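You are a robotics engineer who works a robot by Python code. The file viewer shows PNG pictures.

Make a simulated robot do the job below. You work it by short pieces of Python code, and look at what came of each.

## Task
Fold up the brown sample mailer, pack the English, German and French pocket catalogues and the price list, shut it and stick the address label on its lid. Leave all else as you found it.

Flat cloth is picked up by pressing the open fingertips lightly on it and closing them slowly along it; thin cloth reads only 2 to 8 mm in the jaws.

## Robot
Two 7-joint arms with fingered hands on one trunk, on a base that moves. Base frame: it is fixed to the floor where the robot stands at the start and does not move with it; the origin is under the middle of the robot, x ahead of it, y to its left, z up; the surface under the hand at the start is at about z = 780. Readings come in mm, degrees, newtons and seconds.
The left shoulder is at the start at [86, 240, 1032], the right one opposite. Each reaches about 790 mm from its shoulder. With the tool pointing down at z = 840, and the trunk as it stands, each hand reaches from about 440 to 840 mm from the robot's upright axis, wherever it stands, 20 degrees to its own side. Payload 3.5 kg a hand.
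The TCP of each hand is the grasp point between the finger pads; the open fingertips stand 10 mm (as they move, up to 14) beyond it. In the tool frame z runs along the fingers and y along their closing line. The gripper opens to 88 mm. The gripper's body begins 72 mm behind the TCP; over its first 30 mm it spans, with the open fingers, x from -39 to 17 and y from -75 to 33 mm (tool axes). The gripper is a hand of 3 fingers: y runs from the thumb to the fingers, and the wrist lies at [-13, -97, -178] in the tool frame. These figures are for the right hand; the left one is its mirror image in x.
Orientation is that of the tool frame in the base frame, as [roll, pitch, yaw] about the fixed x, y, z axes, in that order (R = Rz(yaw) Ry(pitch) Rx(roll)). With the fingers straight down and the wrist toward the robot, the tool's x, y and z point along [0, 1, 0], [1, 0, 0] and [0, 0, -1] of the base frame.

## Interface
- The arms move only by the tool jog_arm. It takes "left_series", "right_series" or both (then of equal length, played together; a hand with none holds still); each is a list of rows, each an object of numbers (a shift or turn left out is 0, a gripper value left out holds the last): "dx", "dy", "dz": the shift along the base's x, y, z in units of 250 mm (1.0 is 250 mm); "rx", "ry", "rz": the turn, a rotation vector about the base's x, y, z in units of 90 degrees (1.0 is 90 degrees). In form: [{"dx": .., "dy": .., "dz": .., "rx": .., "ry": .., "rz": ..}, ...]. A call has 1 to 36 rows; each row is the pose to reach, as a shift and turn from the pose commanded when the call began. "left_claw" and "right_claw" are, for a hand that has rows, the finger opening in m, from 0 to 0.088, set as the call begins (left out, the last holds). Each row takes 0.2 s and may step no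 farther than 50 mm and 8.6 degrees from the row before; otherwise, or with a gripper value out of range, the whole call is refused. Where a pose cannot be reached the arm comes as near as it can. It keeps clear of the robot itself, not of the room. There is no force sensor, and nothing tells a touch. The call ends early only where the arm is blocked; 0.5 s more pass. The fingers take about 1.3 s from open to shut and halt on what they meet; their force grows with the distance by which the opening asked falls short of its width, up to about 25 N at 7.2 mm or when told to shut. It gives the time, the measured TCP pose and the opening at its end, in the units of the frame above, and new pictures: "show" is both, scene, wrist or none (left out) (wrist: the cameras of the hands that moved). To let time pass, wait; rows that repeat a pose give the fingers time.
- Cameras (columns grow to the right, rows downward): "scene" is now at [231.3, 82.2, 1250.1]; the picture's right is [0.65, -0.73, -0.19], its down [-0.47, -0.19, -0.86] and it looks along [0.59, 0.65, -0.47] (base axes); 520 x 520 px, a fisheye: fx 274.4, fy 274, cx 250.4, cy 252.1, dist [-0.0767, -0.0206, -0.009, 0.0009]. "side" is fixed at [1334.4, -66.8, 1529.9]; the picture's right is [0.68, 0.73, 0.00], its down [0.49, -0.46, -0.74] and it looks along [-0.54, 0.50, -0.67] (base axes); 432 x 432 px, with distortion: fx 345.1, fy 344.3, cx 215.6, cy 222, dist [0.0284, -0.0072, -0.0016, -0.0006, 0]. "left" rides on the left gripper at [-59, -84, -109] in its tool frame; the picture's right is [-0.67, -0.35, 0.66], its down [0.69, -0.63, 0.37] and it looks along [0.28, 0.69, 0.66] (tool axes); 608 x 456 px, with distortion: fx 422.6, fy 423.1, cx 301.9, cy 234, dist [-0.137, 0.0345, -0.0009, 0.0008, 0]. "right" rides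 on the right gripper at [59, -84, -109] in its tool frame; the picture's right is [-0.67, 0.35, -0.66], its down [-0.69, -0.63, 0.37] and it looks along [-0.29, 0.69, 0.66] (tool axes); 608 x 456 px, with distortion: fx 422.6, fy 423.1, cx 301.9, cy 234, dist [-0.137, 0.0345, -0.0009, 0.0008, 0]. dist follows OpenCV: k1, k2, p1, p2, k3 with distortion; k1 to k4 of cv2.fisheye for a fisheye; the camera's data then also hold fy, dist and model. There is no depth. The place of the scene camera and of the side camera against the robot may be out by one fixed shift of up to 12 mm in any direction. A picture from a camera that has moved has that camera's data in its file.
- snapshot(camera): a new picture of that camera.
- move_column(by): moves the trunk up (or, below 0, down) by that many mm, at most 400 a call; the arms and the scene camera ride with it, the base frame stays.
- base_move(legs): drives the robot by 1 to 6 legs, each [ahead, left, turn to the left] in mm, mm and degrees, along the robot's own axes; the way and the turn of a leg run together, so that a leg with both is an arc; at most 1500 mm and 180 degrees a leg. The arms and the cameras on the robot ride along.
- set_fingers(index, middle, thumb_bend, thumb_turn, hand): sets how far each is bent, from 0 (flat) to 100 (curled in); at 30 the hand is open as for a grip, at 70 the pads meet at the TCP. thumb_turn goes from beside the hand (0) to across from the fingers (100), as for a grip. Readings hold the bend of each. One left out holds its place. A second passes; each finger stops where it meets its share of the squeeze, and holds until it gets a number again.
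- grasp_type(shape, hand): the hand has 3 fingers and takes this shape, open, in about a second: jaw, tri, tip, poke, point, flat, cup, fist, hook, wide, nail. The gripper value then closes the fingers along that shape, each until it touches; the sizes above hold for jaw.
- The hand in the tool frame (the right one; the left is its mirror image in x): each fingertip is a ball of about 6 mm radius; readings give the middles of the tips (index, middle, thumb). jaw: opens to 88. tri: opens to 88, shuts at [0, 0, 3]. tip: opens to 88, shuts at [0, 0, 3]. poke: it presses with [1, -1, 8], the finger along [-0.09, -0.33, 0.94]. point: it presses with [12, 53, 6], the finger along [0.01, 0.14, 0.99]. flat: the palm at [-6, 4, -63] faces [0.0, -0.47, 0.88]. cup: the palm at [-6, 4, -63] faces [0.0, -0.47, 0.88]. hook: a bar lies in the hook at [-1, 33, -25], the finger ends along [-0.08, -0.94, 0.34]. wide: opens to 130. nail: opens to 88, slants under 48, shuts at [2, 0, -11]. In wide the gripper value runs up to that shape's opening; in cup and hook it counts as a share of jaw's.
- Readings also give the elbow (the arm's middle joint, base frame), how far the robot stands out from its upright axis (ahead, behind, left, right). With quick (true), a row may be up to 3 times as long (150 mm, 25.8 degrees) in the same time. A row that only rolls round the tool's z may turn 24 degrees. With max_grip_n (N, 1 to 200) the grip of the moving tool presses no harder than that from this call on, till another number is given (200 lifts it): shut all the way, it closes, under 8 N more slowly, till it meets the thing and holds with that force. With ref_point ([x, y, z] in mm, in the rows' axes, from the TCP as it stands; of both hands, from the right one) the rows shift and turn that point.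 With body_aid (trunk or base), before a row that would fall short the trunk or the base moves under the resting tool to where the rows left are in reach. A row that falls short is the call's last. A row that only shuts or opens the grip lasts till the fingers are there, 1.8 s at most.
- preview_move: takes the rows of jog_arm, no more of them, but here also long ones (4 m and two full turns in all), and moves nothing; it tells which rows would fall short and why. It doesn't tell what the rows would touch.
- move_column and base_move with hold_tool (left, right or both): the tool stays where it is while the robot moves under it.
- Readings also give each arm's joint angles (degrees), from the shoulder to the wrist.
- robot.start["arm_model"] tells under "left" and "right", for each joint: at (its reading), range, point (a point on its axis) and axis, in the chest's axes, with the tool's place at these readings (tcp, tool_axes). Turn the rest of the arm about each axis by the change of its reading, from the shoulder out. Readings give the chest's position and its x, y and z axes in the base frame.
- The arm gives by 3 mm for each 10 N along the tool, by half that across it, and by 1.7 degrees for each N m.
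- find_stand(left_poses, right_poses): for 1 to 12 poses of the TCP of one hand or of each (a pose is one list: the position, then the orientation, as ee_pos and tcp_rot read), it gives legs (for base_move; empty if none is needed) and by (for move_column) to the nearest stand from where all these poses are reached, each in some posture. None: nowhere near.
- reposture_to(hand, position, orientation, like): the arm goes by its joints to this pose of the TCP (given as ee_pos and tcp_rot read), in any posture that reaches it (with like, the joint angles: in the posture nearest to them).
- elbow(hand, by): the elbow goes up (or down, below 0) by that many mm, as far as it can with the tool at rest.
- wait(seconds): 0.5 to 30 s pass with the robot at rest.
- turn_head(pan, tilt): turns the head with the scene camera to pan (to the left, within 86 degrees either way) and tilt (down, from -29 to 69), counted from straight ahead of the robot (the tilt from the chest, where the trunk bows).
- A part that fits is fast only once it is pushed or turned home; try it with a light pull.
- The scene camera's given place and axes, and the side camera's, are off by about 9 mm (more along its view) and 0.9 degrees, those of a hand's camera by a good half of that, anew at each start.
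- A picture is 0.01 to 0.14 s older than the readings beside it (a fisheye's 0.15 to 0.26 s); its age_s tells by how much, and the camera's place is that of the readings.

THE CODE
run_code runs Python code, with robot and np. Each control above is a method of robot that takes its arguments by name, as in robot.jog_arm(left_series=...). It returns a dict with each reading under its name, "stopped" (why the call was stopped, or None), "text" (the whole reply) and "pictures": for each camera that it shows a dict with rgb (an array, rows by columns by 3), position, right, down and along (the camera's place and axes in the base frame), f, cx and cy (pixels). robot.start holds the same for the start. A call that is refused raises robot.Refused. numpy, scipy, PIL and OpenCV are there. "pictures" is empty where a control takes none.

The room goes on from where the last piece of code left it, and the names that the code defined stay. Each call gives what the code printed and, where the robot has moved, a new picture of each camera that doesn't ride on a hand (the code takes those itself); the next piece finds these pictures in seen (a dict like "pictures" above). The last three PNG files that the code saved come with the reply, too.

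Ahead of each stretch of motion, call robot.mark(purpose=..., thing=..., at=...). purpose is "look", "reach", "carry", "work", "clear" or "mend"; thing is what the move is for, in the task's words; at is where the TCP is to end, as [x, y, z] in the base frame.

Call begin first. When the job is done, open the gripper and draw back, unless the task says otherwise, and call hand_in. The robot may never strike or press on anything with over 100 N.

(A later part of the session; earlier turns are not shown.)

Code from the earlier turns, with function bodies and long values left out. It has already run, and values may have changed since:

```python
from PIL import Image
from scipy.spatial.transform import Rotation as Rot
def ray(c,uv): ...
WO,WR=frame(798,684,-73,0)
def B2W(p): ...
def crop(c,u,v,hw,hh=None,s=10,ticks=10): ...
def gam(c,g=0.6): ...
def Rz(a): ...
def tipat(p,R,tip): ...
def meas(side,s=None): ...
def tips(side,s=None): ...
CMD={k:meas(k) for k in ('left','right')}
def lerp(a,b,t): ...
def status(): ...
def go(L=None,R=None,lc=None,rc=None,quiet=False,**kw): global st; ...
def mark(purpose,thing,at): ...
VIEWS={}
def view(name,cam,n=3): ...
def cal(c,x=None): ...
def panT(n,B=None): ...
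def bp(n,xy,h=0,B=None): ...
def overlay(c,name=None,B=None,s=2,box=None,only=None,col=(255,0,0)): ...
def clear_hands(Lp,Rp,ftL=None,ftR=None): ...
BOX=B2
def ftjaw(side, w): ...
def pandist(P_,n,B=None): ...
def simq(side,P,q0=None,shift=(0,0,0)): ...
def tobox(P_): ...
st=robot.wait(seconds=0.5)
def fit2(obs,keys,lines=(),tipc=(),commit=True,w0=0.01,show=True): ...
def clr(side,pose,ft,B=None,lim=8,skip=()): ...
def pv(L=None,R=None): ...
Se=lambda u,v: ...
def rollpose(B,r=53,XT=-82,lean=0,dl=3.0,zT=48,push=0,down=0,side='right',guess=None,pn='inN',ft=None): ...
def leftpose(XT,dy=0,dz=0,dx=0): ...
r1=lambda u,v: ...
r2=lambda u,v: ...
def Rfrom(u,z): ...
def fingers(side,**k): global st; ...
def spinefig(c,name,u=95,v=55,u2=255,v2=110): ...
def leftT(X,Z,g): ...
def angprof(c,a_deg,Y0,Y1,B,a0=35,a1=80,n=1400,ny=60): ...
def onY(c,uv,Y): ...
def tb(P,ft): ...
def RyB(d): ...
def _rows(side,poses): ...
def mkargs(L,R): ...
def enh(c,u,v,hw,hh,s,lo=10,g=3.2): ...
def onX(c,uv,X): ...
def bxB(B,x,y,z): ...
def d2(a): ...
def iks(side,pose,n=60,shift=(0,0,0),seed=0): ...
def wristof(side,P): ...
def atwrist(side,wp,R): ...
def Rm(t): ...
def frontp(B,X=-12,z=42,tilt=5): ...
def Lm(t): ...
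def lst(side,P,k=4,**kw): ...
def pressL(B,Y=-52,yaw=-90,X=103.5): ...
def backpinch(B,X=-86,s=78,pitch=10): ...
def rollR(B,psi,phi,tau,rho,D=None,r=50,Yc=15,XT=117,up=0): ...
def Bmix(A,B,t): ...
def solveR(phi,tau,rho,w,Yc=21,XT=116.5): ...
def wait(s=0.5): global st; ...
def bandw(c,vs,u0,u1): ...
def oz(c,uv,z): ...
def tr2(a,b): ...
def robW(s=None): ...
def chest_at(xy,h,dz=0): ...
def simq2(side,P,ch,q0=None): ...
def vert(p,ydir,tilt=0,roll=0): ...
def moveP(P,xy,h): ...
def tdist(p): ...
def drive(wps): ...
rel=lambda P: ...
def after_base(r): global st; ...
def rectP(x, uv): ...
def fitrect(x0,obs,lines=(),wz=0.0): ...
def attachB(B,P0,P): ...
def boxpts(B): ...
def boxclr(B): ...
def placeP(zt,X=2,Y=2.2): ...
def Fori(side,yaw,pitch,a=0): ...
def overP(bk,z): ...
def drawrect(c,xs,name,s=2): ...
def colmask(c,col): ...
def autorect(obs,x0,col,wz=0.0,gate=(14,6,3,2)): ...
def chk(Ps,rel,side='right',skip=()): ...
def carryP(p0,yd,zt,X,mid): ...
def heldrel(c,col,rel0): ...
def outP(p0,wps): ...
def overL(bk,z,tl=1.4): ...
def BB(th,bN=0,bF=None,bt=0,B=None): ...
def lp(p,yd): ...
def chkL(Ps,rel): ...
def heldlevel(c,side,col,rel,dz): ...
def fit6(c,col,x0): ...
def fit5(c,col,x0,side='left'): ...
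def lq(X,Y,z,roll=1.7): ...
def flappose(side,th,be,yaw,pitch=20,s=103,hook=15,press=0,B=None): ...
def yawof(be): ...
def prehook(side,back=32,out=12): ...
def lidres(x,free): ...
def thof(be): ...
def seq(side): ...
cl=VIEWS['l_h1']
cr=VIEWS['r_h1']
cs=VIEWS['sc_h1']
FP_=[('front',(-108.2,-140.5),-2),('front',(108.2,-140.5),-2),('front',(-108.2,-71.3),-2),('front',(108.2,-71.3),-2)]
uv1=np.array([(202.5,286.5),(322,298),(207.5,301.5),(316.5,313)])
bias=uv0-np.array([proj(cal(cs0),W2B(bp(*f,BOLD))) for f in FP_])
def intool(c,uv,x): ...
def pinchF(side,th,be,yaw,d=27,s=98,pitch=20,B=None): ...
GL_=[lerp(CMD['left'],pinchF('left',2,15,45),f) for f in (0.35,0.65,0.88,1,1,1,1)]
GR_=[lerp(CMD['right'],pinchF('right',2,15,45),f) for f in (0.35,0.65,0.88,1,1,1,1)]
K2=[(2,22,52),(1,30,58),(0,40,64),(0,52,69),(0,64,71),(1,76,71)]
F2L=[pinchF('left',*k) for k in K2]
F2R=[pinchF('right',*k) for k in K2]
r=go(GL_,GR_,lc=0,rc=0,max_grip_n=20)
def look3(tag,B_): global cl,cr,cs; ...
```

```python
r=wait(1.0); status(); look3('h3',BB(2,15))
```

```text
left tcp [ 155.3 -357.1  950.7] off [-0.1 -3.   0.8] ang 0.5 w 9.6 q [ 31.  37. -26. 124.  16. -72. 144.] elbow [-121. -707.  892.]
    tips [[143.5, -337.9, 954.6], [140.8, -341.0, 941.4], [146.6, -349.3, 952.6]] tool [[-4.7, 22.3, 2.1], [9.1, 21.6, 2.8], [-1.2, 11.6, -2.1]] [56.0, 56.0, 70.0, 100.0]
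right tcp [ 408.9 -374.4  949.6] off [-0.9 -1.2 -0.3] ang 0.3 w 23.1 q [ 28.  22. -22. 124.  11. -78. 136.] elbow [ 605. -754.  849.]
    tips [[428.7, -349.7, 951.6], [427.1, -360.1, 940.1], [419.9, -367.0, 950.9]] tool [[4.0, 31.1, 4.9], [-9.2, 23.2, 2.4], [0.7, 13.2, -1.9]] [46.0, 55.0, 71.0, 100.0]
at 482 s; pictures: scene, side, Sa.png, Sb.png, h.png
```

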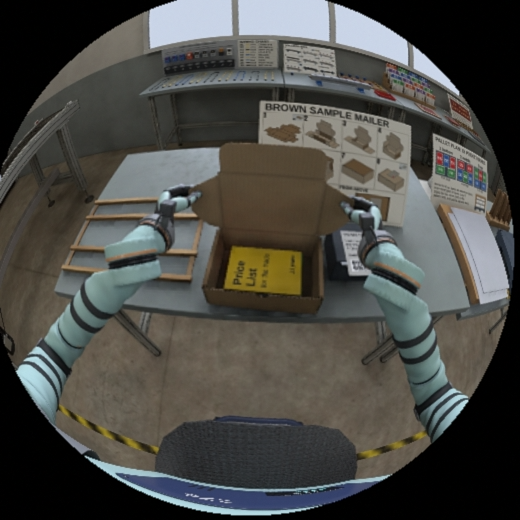

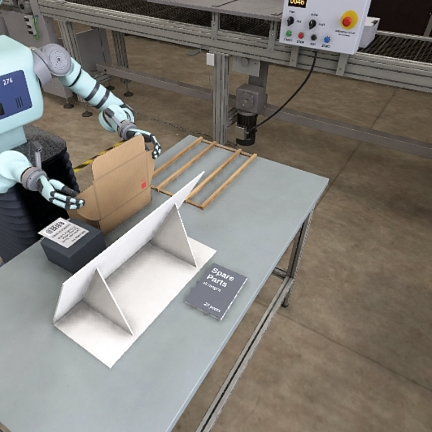

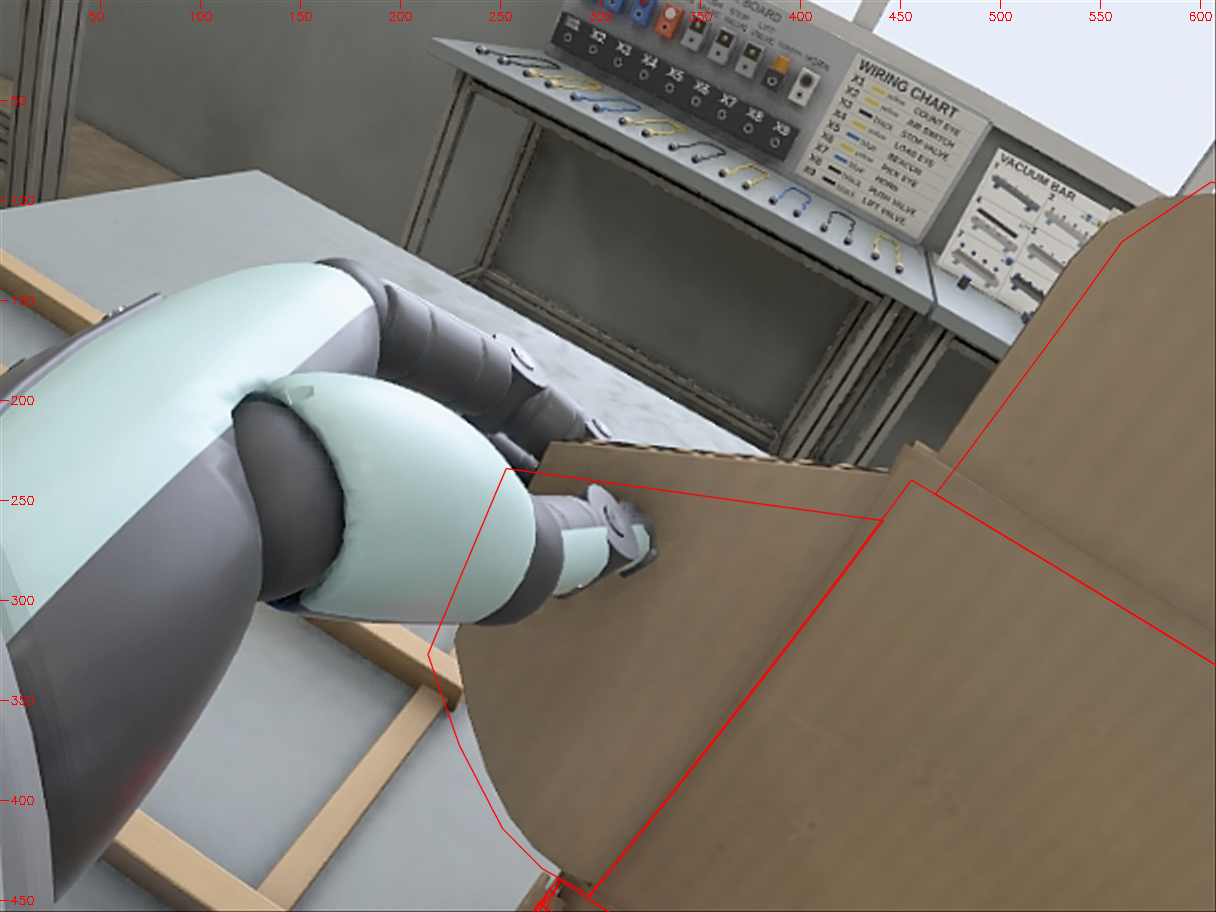

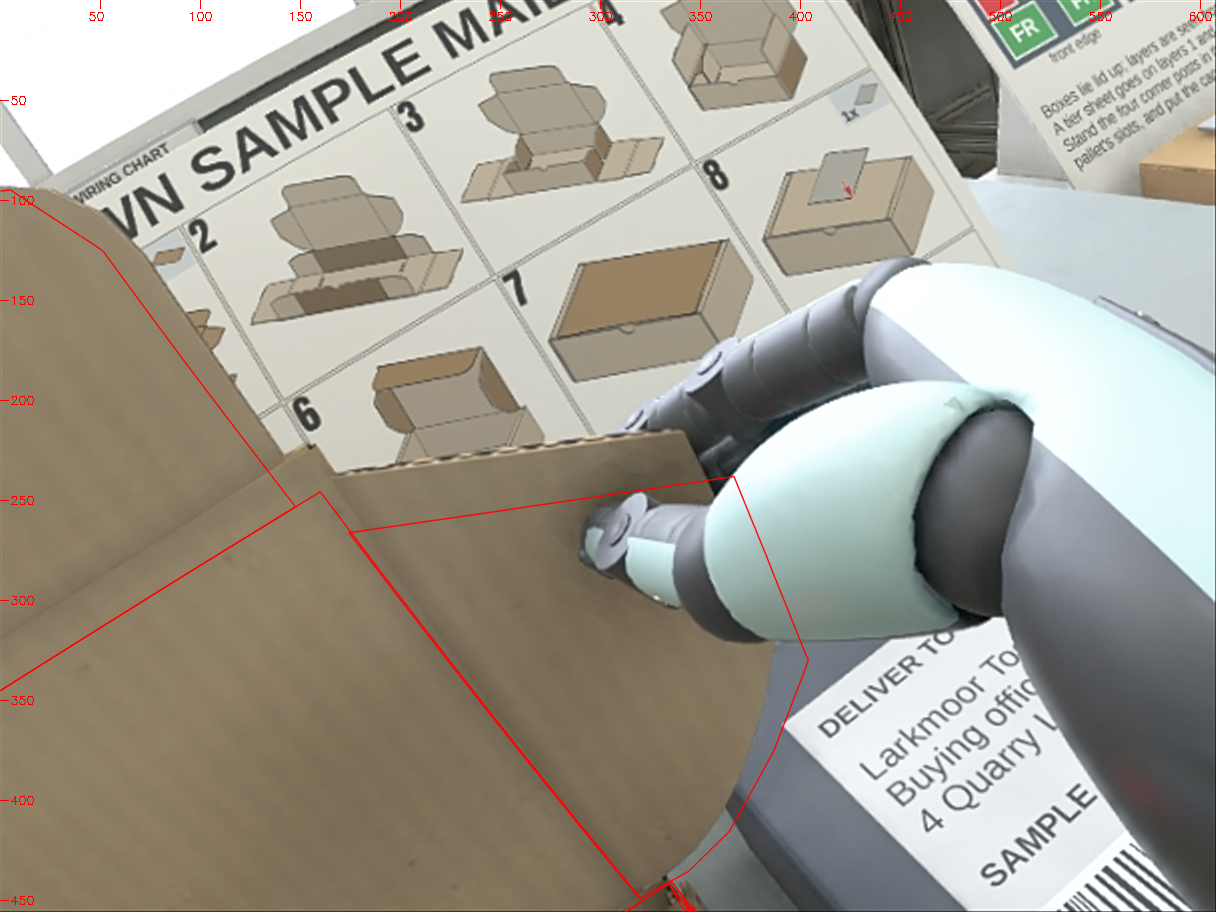

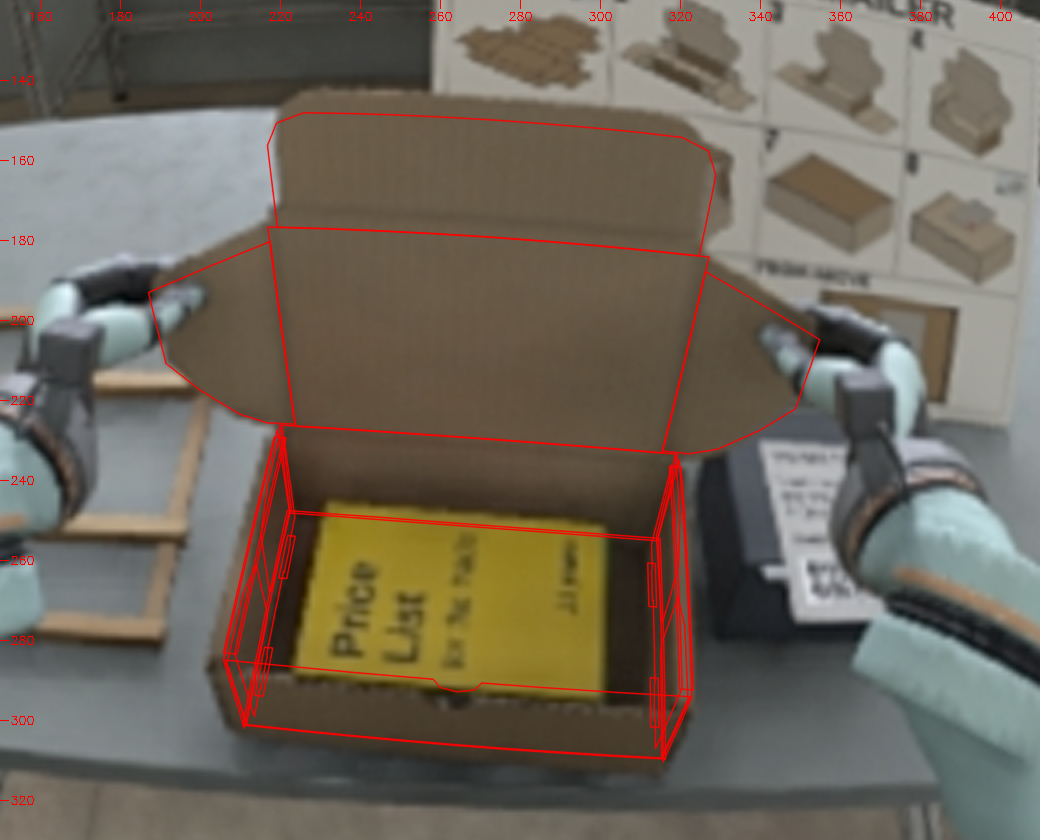

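```python
def lidobs(L_,R_):
    obs=[]
    for c,sg,n,U in ((cl,-1,'dN',L_),(cr,1,'dF',R_)):
        for k,uv in U.items():
            f={'corner':('lid',(sg*99.5,280.8),0),'root':(n,(sg*99.5,273.5),0),'top':(n,(sg*160,252.3),0),'low':(n,(sg*160,204.5),0),'tuck':('lid',(sg*95,280.8),0),'hinge':('lid',(sg*99.5,141.3),0)}[k]
            obs.append((c,f,uv))
    return obs
obs=lidobs({'corner':(457,223.5),'root':(443.5,236.5),'top':(276,223),'low':(229,314),'tuck':(469,230)},{'corner':(156,225),'root':(167.5,238.5),'top':(341.5,216),'tuck':(143,231.5)})
obs+=[(cs,f,u-b) for f,u,b in zip(FP_,uv1,bias)]
Bq=fit2(obs,['x','y','a','lid','dN','dF'],commit=False)
def pinchpt(side):
    t=np.array(st[side+'_fingertips']); f=t[1] if t[0][1]>t[1][1]+4 else t[:2].mean(0); q=(f+t[2])/2; q[0]=t[2][0]; return q
def onflap(side,P_,B):
    n='dN' if side=='left' else 'dF'; T=panT(n,B); q=(P_-T[:3,3])@T[:3,:3]; return np.array([abs(q[0])-99.5,q[1]-141.3,q[2]+1])
for side in ('left','right'):
    p,R=meas(side); print(side,pinchpt(side),'d,s,h',onflap(side,p+R@pinchpt(side),Bq).round(1),[onflap(side,t,Bq).round(1).tolist() for t in tips(side)])
```

```text
{'x': 278.3, 'y': -424.3, 'a': -4.2, 'lid': 0.9, 'dN': 19.4, 'dF': 14.0} resid [[-0.1, -2.7], [3.1, 0.8], [-3.1, -2.8], [-1.8, 1.4], [-1.3, -2.9], [1.1, -0.9], [0.4, 2.1], [1.5, -0.7], [3.2, -0.8], [1.1, -0.6], [0.8, -1.7], [0.6, -0.8], [-0.3, -1.6]] []
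left [-1.2 16.8  0.2] d,s,h [ 42.  100.    0.3] [[41.7, 103.1, -5.7], [44.8, 89.7, -4.4], [41.7, 100.4, 6.0]]
right [ 0.7 18.2  0.2] d,s,h [41.5 98.4  2.1] [[43.6, 100.8, -11.6], [45.1, 88.6, -2.1], [40.6, 98.8, 7.5]]
at 482 s; pictures: none, as the robot has not moved
```

```python
BOX.update({k:Bq[k] for k in ('x','y','a','lid','dN','dF')}); BOX['y']=-425.5; BOX['lid']=0.2
PIN_={s:pinchpt(s) for s in ('left','right')}
ON={s:onflap(s,CMD[s][0]+CMD[s][1]@PIN_[s],BOX) for s in PIN_}; print(ON)
def pf(side,th,be,yaw,pitch=20):
    sg=-1 if side=='left' else 1; n='dN' if sg<0 else 'dF'; Bq=BB(th,be); d,s,h=ON[side]
    return tipat(bp(n,(sg*(99.5+d),141.3+s),h-1,Bq),Fori(side,yaw,pitch,BOX['a']),PIN_[side])
K3=[(-5,20,50),(-5.5,25,56),(-6,32,62),(-6,40,66),(-6,48,68),(-5.5,55,68)]
F3L=[pf('left',*k) for k in K3]; F3R=[pf('right',th,be-max(0,4-i*1.5),y) for i,(th,be,y) in enumerate(K3)]
print(tobox(CMD['left'][0]).round(1),[tobox(p[0]).round().tolist() for p in F3L]); print(tobox(CMD['right'][0]).round(1),[tobox(p[0]).round().tolist() for p in F3R])
print(clear_hands(F3L,F3R)); t=pv(F3L,F3R); print(t)
if 'every row' in t:
    mark('work',"mailer's dust flaps",F3L[-1][0])
    r=go(F3L,F3R); print(r['stopped']); look3('h4',BB(-5.5,55))
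```

```text
{'left': array([41.2, 99.2, -2.6]), 'right': array([41.8, 98.7,  0.7])}
[-127.8   62.2  167.5] [[-127.0, 63.0, 167.0], [-124.0, 62.0, 168.0], [-121.0, 60.0, 168.0], [-118.0, 56.0, 169.0], [-114.0, 52.0, 169.0], [-110.0, 48.0, 169.0]]
[127.4  61.7 167.5] [[126.0, 62.0, 168.0], [123.0, 60.0, 168.0], [119.0, 57.0, 169.0], [115.0, 53.0, 169.0], [110.0, 49.0, 170.0], [106.0, 45.0, 170.0]]
[178. 146. 113.  88.  72.  64.]
every row is in reach
  >> left joints allow a turn about the tool's z of: [250.0, -30.0]
  >> right joints allow a turn about the tool's z of: [10.0, -230.0]
left tcp [ 172.3 -369.1  953.2] off [0.2 0.5 1.3] ang 0.7 w 12.1 q [ 29.  11. -27. 122.  -8. -98. 151.] elbow [  11. -723.  838.]
    tips [[154.9, -355.1, 956.5], [152.9, -359.4, 945.2], [159.9, -364.3, 955.2]] tool [[-4.6, 21.8, 3.6], [7.7, 21.6, 3.1], [-1.3, 13.3, -1.7]] [56.0, 55.0, 70.0, 100.0]
right tcp [ 388.5 -389.8  952. ] off [ 1.  -1.5 -0.2] ang 0.2 w 8.5 q [ 28.   1. -29. 120. -17. -98. 149.] elbow [ 493. -762.  830.]
    tips [[409.2, -377.7, 955.2], [410.9, -383.6, 942.5], [402.2, -387.0, 953.8]] tool [[4.8, 23.4, 3.8], [-9.2, 23.2, 2.4], [1.2, 13.9, -2.0]] [54.0, 55.0, 33.0, 100.0]
None
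at 483 s; pictures: scene, side, Sa.png, Sb.png, h.png
```

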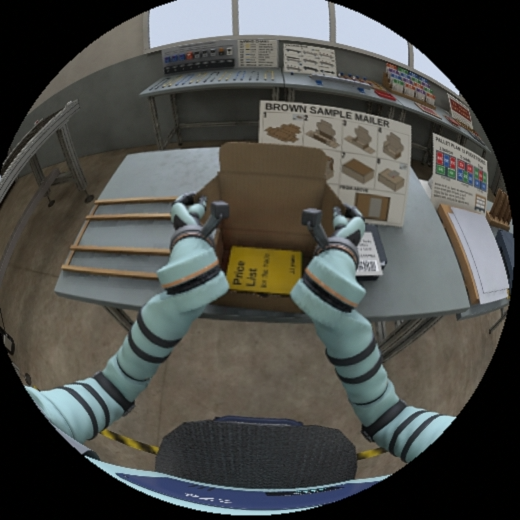

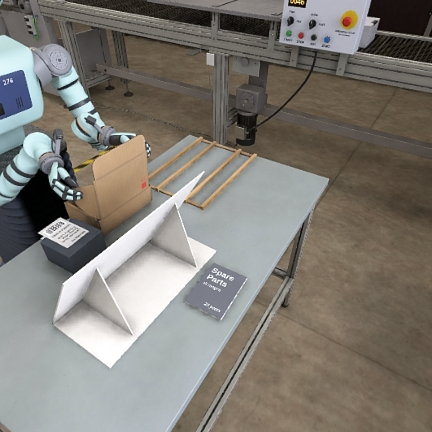

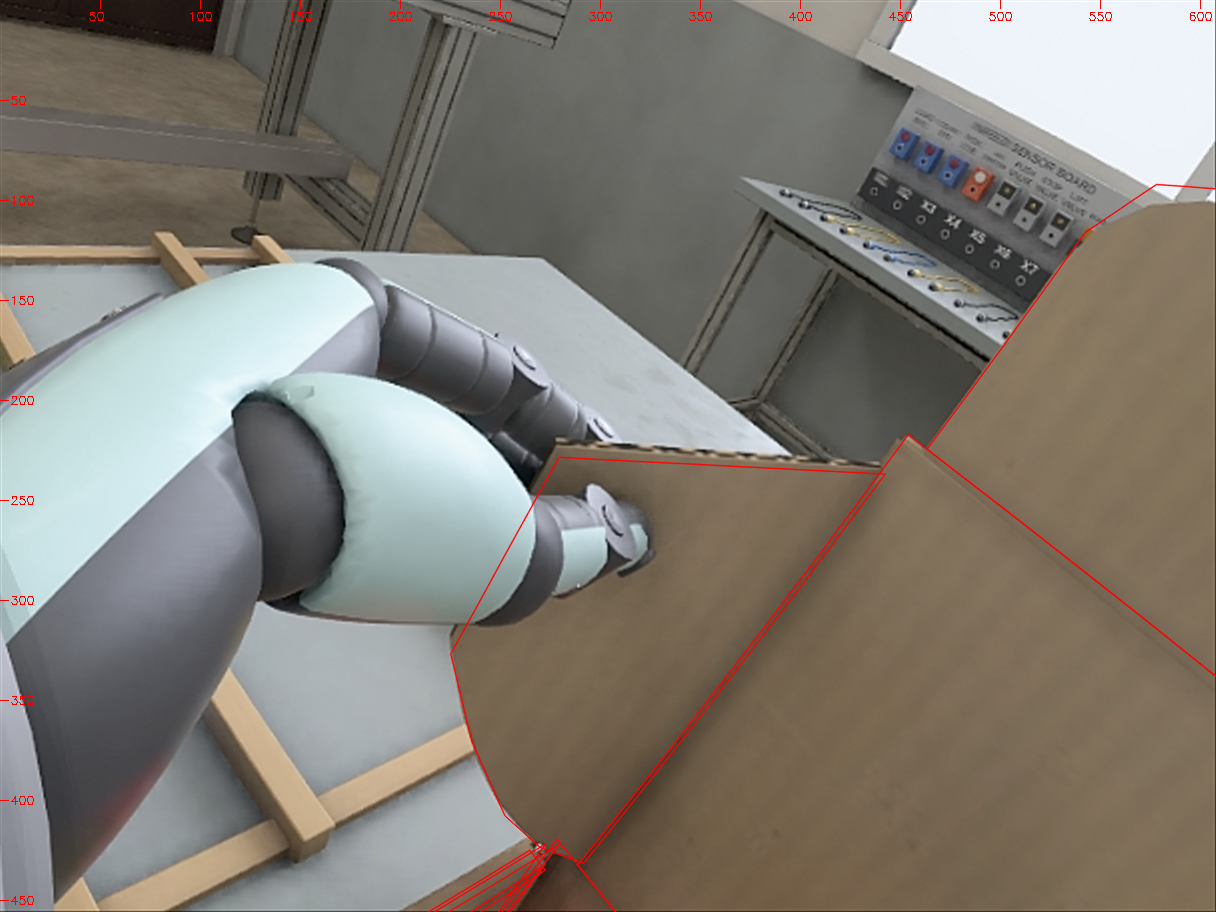

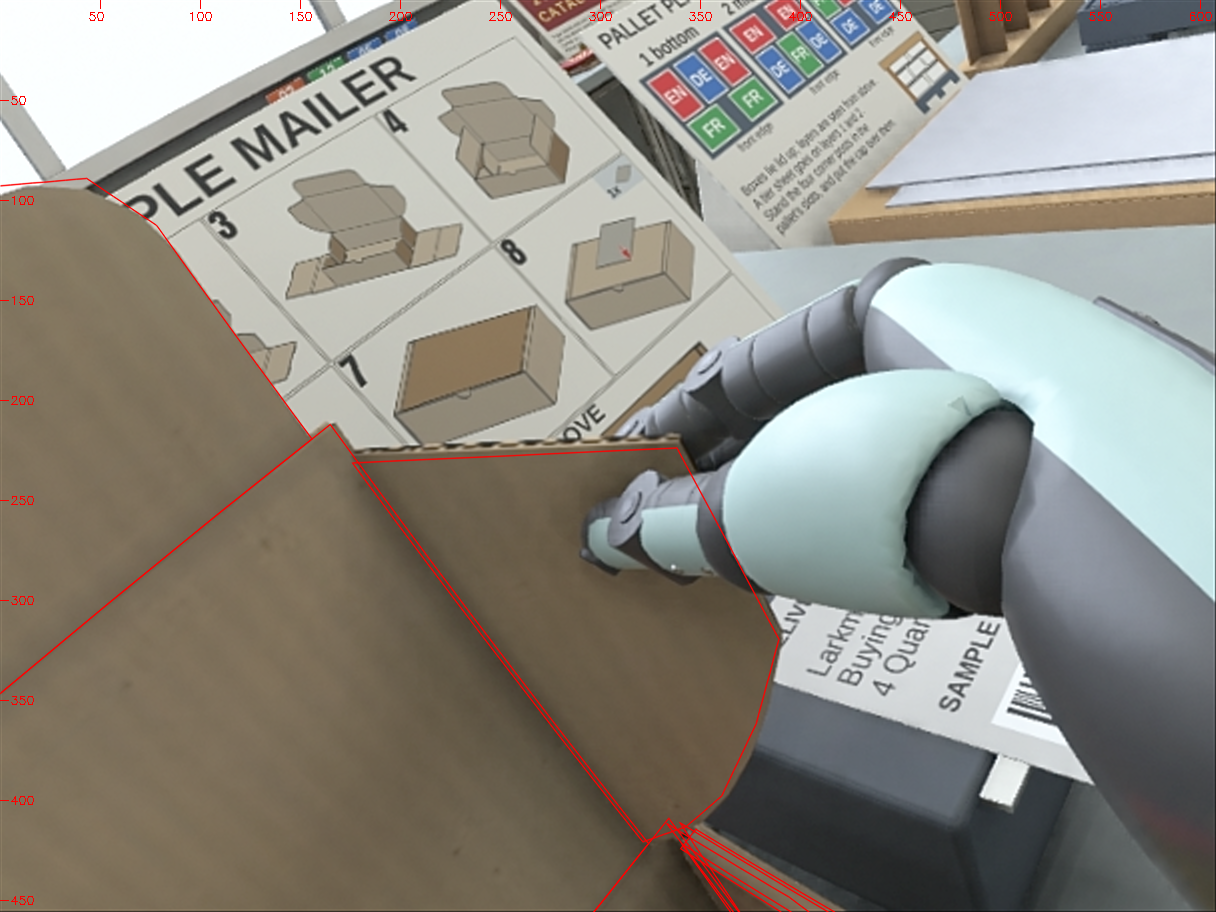

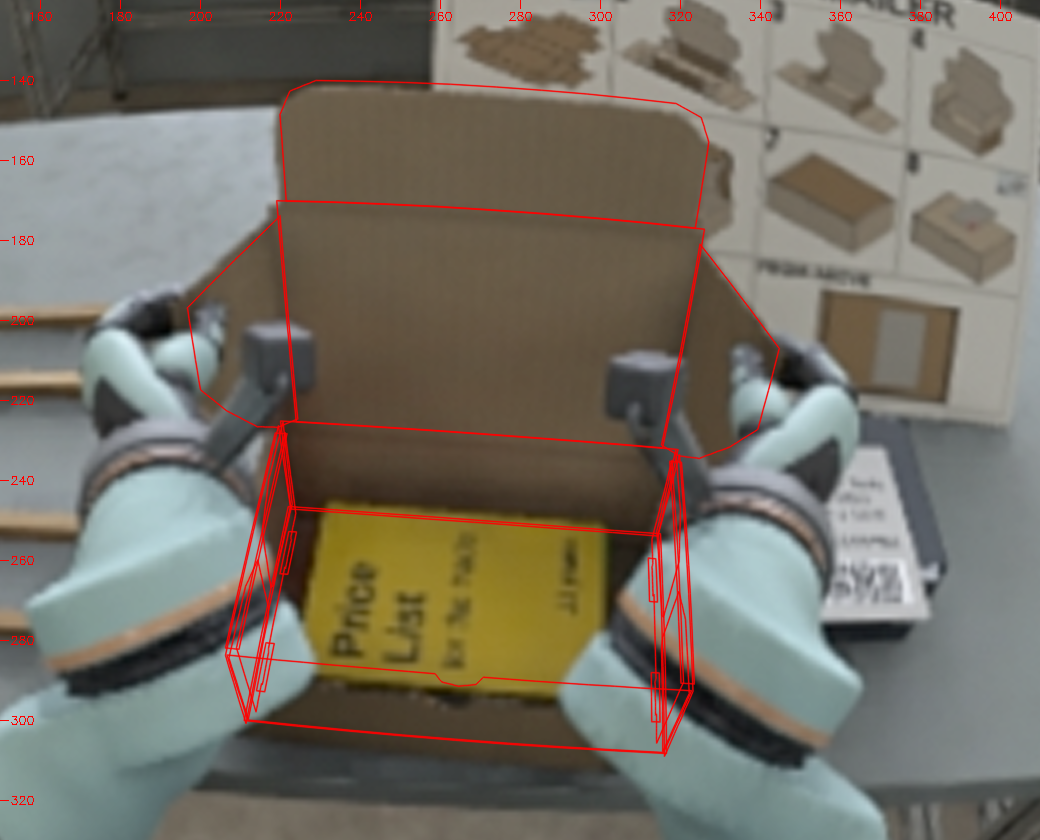

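```python
K4=[(-5,61,67.5),(-3.5,70,66.5),(-1.5,80,65),(1,89,63.5),(4,96,62),(6,99,62)]
F4L=[pf('left',*k) for k in K4]; F4R=[pf('right',*k) for k in K4]
K5=[(12,99,62),(20,99,62),(30,99,62),(40,99,62),(50,99,62)]
F5L=[pf('left',*k) for k in K5]; F5R=[pf('right',*k) for k in K5]
print(clear_hands(F4L+F5L,F4R+F5R)); t=pv(F4L+F5L,F4R+F5R); print(t)
for k,a,b in zip((K4+K5)[5:],(F4L+F5L)[5:],(F4R+F5R)[5:]): print(k,tobox(a[0]).round(),clr('left',a,np.array(st['left_fingertips']),BB(k[0],k[1]),14),clr('right',b,np.array(st['right_fingertips']),BB(k[0],k[1]),14))
if 'every row' in t:
    mark('work',"mailer's dust flaps",F4L[-1][0])
    r=go(F4L,F4R,max_grip_n=14); print(r['stopped']); look3('h5',BB(6,99))
```

```text
[59. 52. 44. 38. 35. 30. 30. 30. 30. 30. 30.]
every row is in reach
(6, 99, 62) [-81.  18. 162.] ['dN:t_tip:-6'] ['dF:i_tip:-6']
(12, 99, 62) [-81.   8. 156.] ['dN:t3:-7'] ['dF:i_tip:-6']
(20, 99, 62) [-81.  -4. 147.] ['dN:t_tip:-6'] ['dF:i_tip:-6']
(30, 99, 62) [-81. -16. 133.] ['dN:t_tip:-6'] ['dF:i_tip:-6']
(40, 99, 62) [-81. -26. 117.] ['dN:t_tip:-6'] ['dF:i_tip:-6']
(50, 99, 62) [-81. -33. 100.] ['dN:t_tip:-6'] ['dF:i_tip:-6']
  >> left joints allow a turn about the tool's z of: [340.0, -20.0]
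  >> right joints allow a turn about the tool's z of: [10.0, -240.0]
left tcp [ 195.3 -402.6  944.8] off [-3.3 -0.8  0.4] ang 1.6 w 11.0 q [ 25.  11. -32. 126.  -9. -96. 150.] elbow [   6. -746.  831.]
    tips [[175.7, -385.3, 949.2], [174.6, -390.2, 936.4], [187.3, -397.6, 947.5]] tool [[-5.3, 25.8, 3.1], [8.3, 24.0, 3.0], [-2.4, 9.5, -0.7]] [52.0, 54.0, 70.0, 100.0]
right tcp [ 356.9 -414.8  945.5] off [ 1.2 -0.8  1.1] ang 1.4 w 12.5 q [ 25.   2. -34. 122. -17. -98. 149.] elbow [ 497. -779.  825.]
    tips [[380.1, -399.3, 948.8], [379.9, -404.4, 936.1], [366.3, -411.4, 947.0]] tool [[4.6, 27.4, 4.0], [-8.9, 25.1, 4.0], [1.1, 10.0, -1.0]] [49.0, 52.0, 70.0, 100.0]
None
at 485 s; pictures: scene, side, Sa.png, Sb.png, h.png
```

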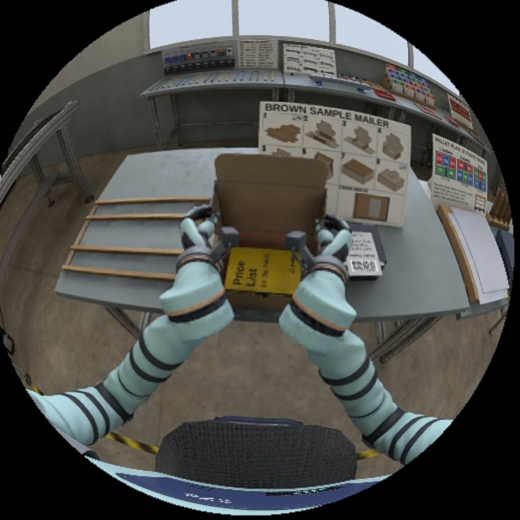

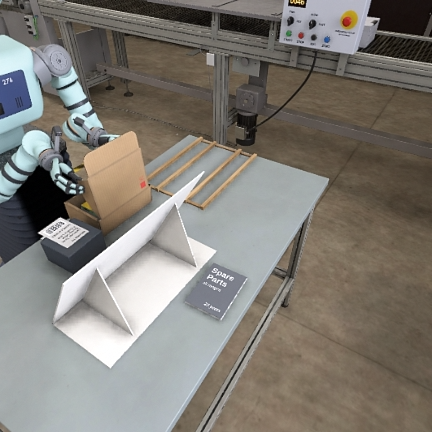

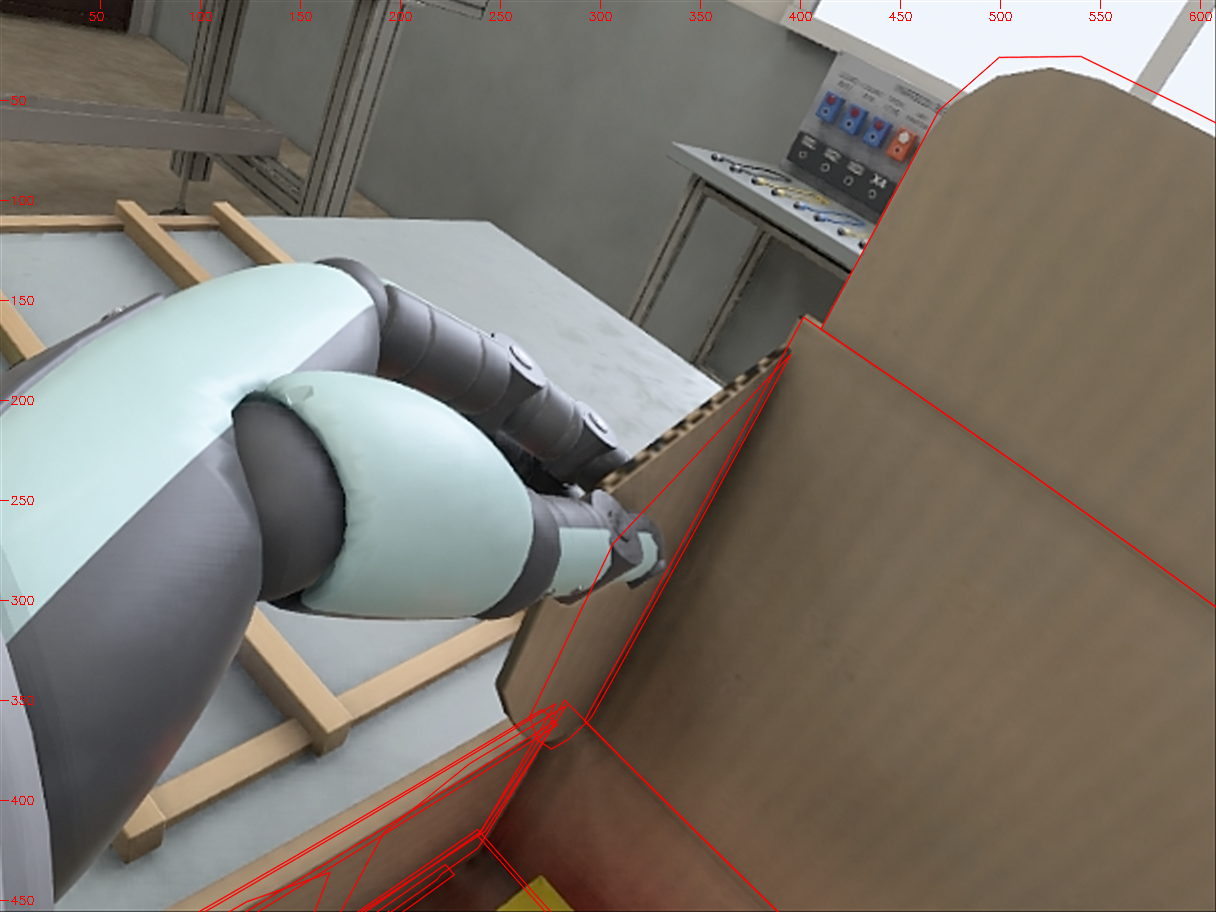

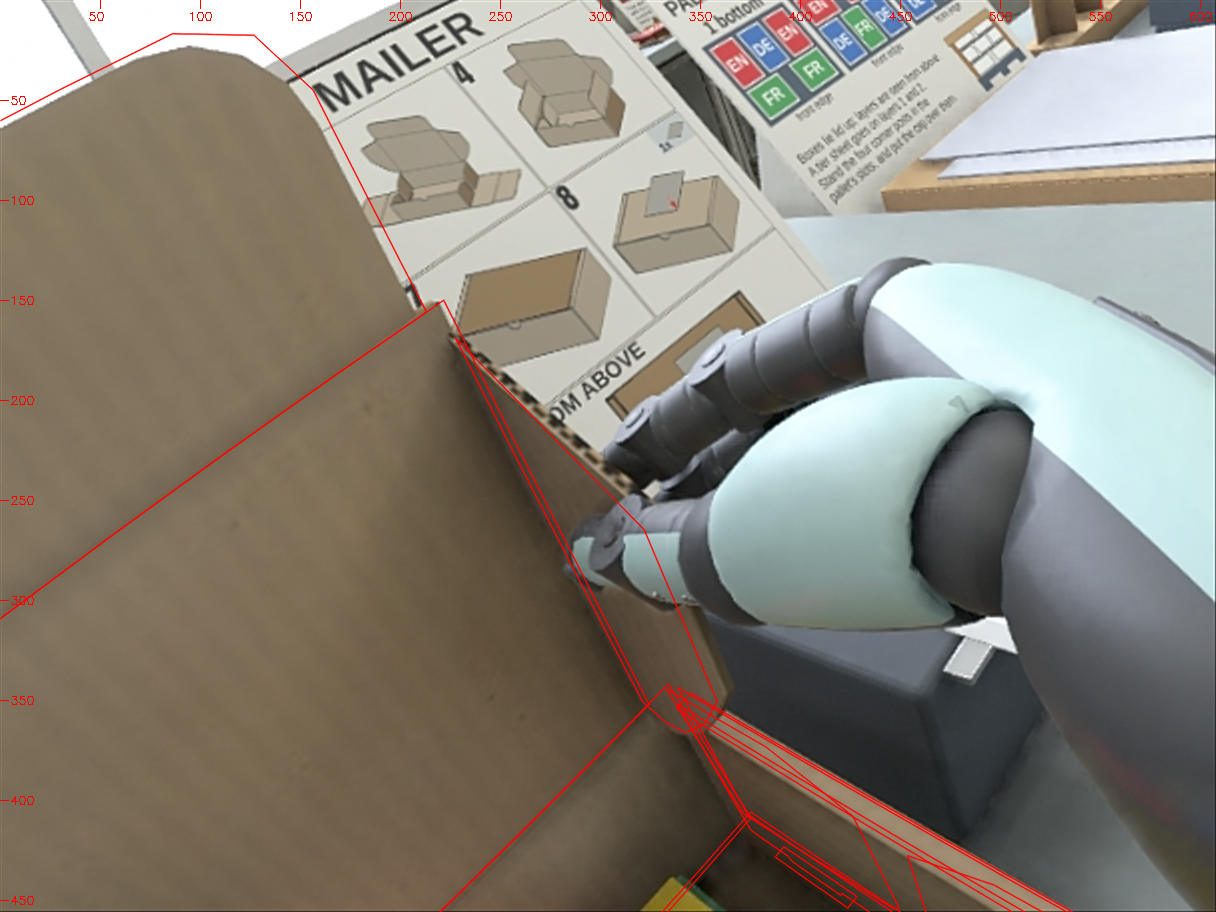

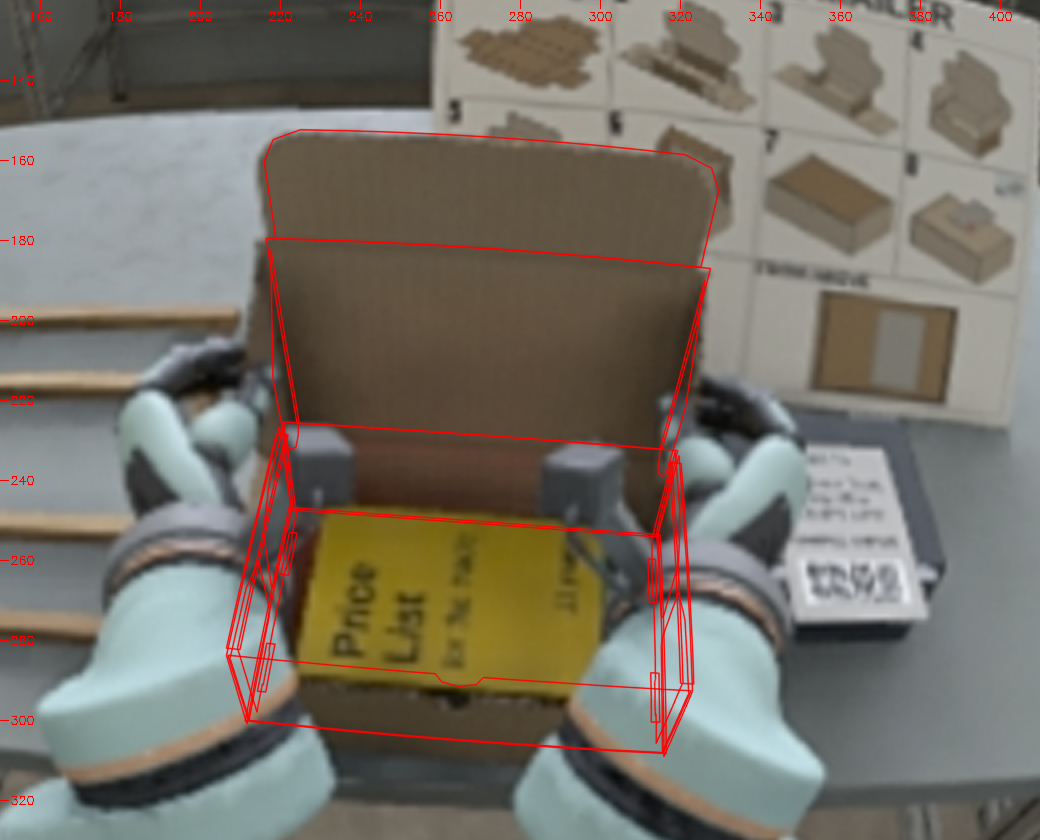

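```python
o=np.hstack([crop(gam(cl,.6),285,300,60,80,5,ticks=20),crop(gam(cr,.6),335,300,60,80,5,ticks=20)]); Image.fromarray(o).save('Sa.png')
o=np.hstack([crop(gam(cl,.6),385,180,50,50,5,ticks=20),crop(gam(cr,.6),235,175,50,50,5,ticks=20)]); Image.fromarray(o).save('Sb.png')
Image.fromarray(crop(gam(cs,.6),265,285,75,40,8,ticks=10)).save('h.png')
```

```text
at 485 s; pictures: Sa.png, Sb.png, h.png
```

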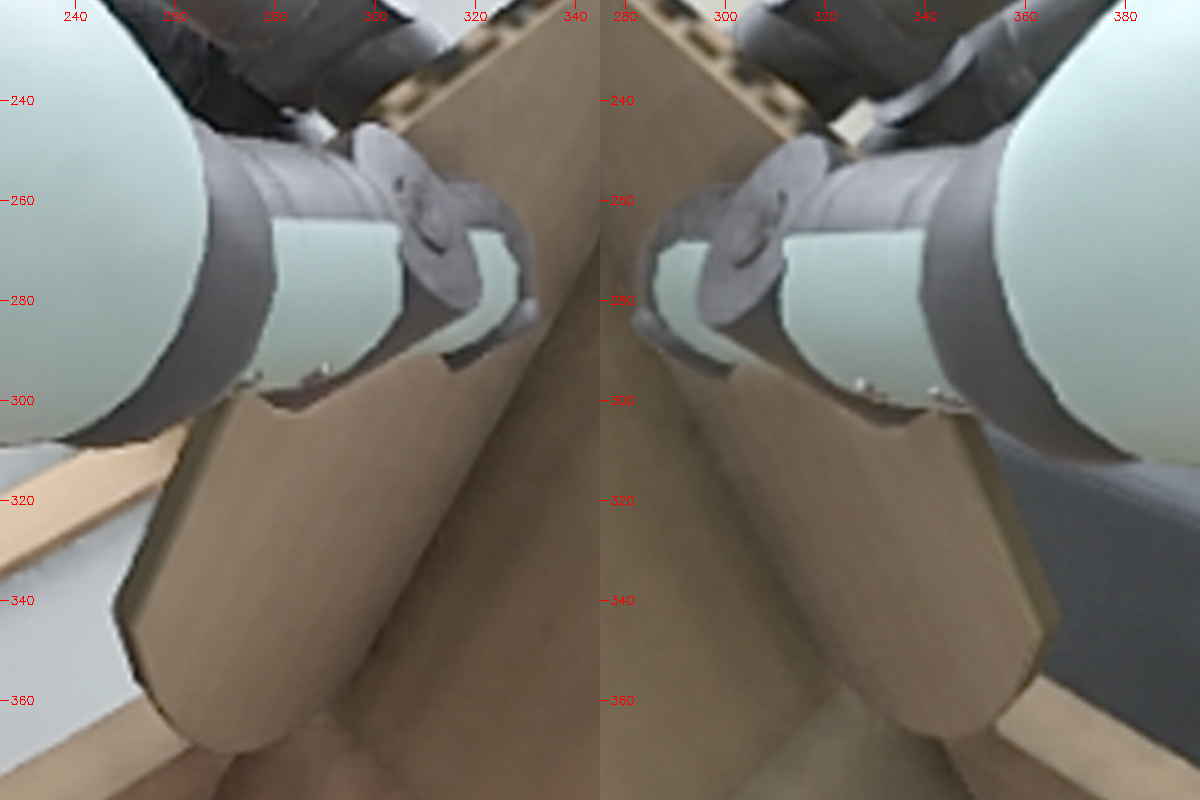

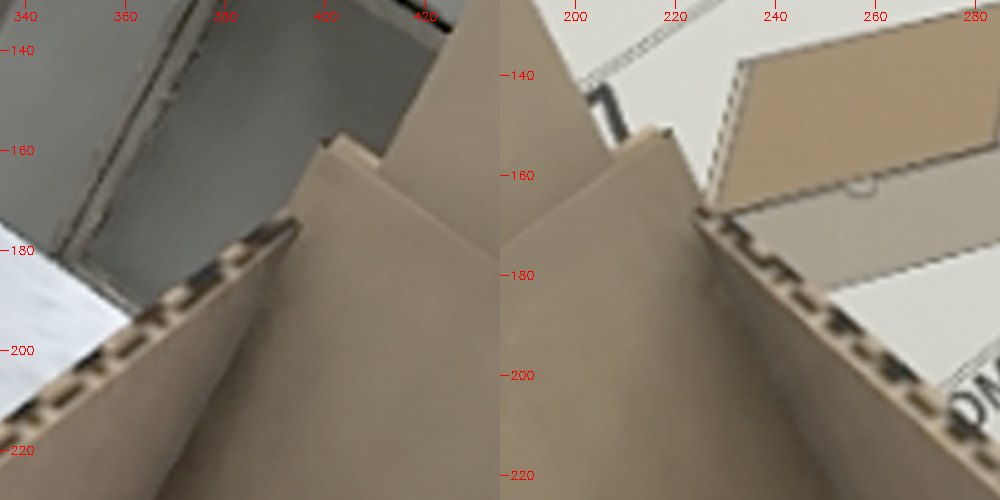

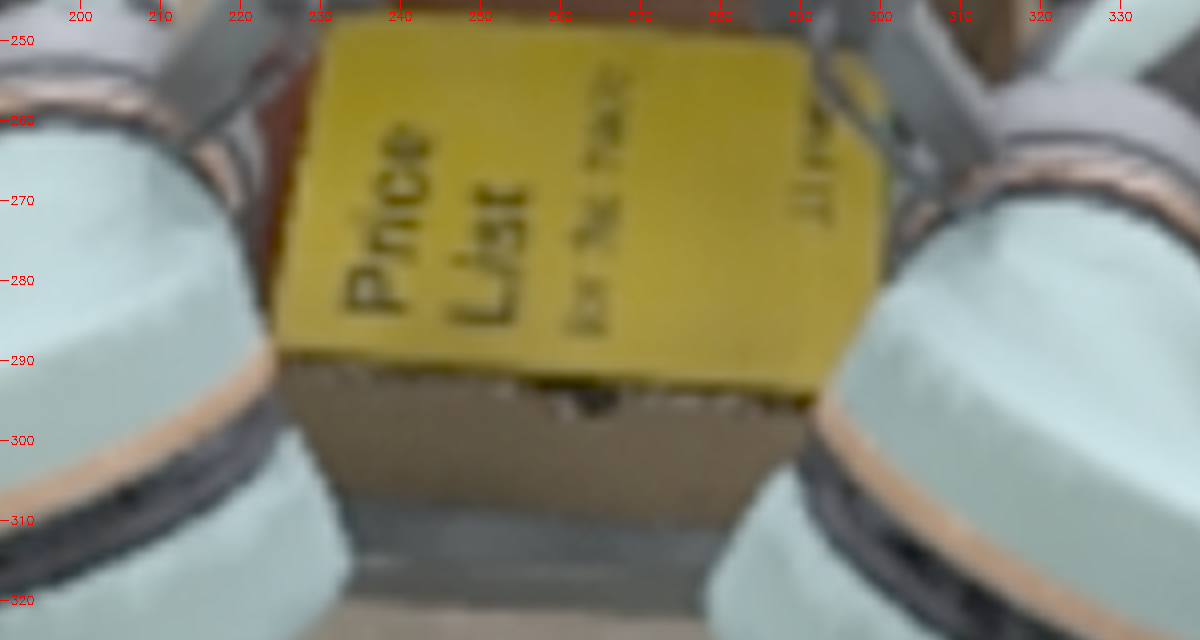

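```python
obs=lidobs({'corner':(401,160),'low':(251.5,346),'tuck':(410,165),'hinge':(290,362)},{'corner':(217.5,153.5),'low':(363.5,347),'tuck':(208.5,158),'hinge':(323,356)})
lines=[(cl,('dN',(-99.5,273.5),(-160,252.3),0),(306,246)),(cl,('dN',(-99.5,273.5),(-160,252.3),0),(394,176)),(cl,('dN',(-160,252),(-160,204),0),(273,298)),
       (cr,('dF',(99.5,273.5),(160,252.3),0),(312,247)),(cr,('dF',(99.5,273.5),(160,252.3),0),(224,170)),(cr,('dF',(160,252),(160,204),0),(344,303)),
       (cl,('spN',(-186.7,-68),(-186.7,68),-2),(263,371)),(cl,('spN',(-186.7,-68),(-186.7,68),-2),(118,455)),(cr,('spF',(186.7,-68),(186.7,68),-2),(355,366)),(cr,('spF',(186.7,-68),(186.7,68),-2),(508,455))]
BOX.update(lid=11,dN=92,dF=92)
Bq=fit2(obs,['x','y','a','lid','dN','dF'],lines,commit=False); Bq2=fit2(obs,['x','y','a','lid','back','dz','dN','dF'],lines,commit=False)
for side in ('left','right'):
    p,R=meas(side); print(side,[onflap(side,t,Bq).round(1).tolist() for t in tips(side)], Rot.from_matrix(R@CMD[side][1].T).as_rotvec(degrees=True).round(1))
```

```text
{'x': 277.2, 'y': -426.8, 'a': -4.1, 'lid': 10.4, 'dN': 93.5, 'dF': 96.3} resid [[-1.3, -3.3], [1.0, -1.2], [-1.6, -2.4], [-0.7, -1.9], [1.8, -2.6], [-1.7, -1.9], [2.1, -1.2], [1.3, -2.0]] [-0.2, -2.1, 0.4, 0.0, 2.2, 0.0, 1.0, -3.8, 0.2, 3.2]
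{'x': 276.0, 'y': -444.0, 'a': -4.1, 'lid': 24.7, 'back': 70.2, 'dz': 2.5, 'dN': 93.0, 'dF': 95.8} resid [[-1.2, -0.8], [1.0, -1.7], [-1.6, 0.0], [-1.1, -0.8], [1.6, -0.2], [-1.6, -2.3], [2.0, 1.3], [1.8, -0.8]] [0.1, -0.3, 0.4, -0.3, 0.4, 0.0, 2.5, -1.7, -1.4, 1.2]
left [[33.5, 101.7, -6.8], [39.5, 89.4, -7.9], [45.8, 101.1, 4.9]] [0.7 0.8 1.2]
right [[32.9, 101.2, -4.8], [39.2, 89.1, -5.7], [47.5, 100.7, 6.5]] [-0.1 -0.8 -1.1]
at 485 s; pictures: none, as the robot has not moved
```

```python
BOX.update(x=277.6,y=-426.3,a=-4.1,lid=10.4)
def rotH(P,dth,B=None):
    """shift the pose's pinch with the lid about its hinge, orientation kept"""
    B=B or BOX; h=bp('back',(0,141.3),-1,B); ax=Rz(B['a'])@[1,0,0]; return h+Rot.from_rotvec(np.radians(dth)*ax).apply(P-h)
P0_={s:CMD[s][0]+CMD[s][1]@PIN_[s] for s in PIN_}
def drag(side,dth,yaw,inw):
    sg=1 if side=='left' else -1; h=bp('back',(0,141.3),-1); P_=rotH(P0_[side],dth); ax=Rz(BOX['a'])@[1,0,0]
    rad=P_-h; rad-=ax*(rad@ax); rad/=np.linalg.norm(rad)
    return tipat(P_+sg*inw*ax-min(1,dth/8)*1.0*rad,Fori(side,yaw,20,BOX['a']),PIN_[side])
K5=[(3,63,0.7),(9,63.5,1.2),(16,63.5,1.2),(23,63.5,1.2),(27,63.5,1.2)]
F5L=[drag('left',*k) for k in K5]; F5R=[drag('right',k[0],k[1]-0.7,k[2]*0.4) for k in K5]
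print(clear_hands(F5L,F5R)); t=pv(F5L,F5R); print(t)
if 'every row' in t:
    mark('work',"mailer's lid",F5L[-1][0])
    r=go(F5L,F5R); print(r['stopped']); look3('h6',BB(32.4,94,96))
```

```text
[26. 23. 23. 23. 23.]
every row is in reach
  >> left joints allow a turn about the tool's z of: [190.0, -20.0]
  >> right joints allow a turn about the tool's z of: [10.0, -290.0]
left tcp [ 195.9 -439.1  913.6] off [-1.6 -1.1  2.8] ang 1.2 w 11.8 q [ 18.  12. -38. 128. -17. -95. 155.] elbow [  -9. -784.  824.]
    tips [[175.1, -422.2, 918.0], [174.4, -427.2, 903.4], [186.5, -433.5, 915.4]] tool [[-5.2, 26.5, 2.7], [10.1, 24.4, 3.1], [-1.6, 10.9, -0.4]] [51.0, 54.0, 70.0, 100.0]
right tcp [ 352.8 -452.3  911.8] off [ 0.3 -2.4  1.1] ang 1.0 w 13.8 q [ 18.   4. -41. 124. -24. -96. 154.] elbow [ 513. -818.  817.]
    tips [[377.6, -435.9, 915.6], [376.8, -442.5, 902.5], [363.9, -448.5, 911.6]] tool [[5.2, 29.2, 4.2], [-9.0, 25.9, 3.1], [-0.5, 11.7, -0.6]] [48.0, 52.0, 71.0, 100.0]
None
at 486 s; pictures: scene, side, Sa.png, Sb.png, h.png
```

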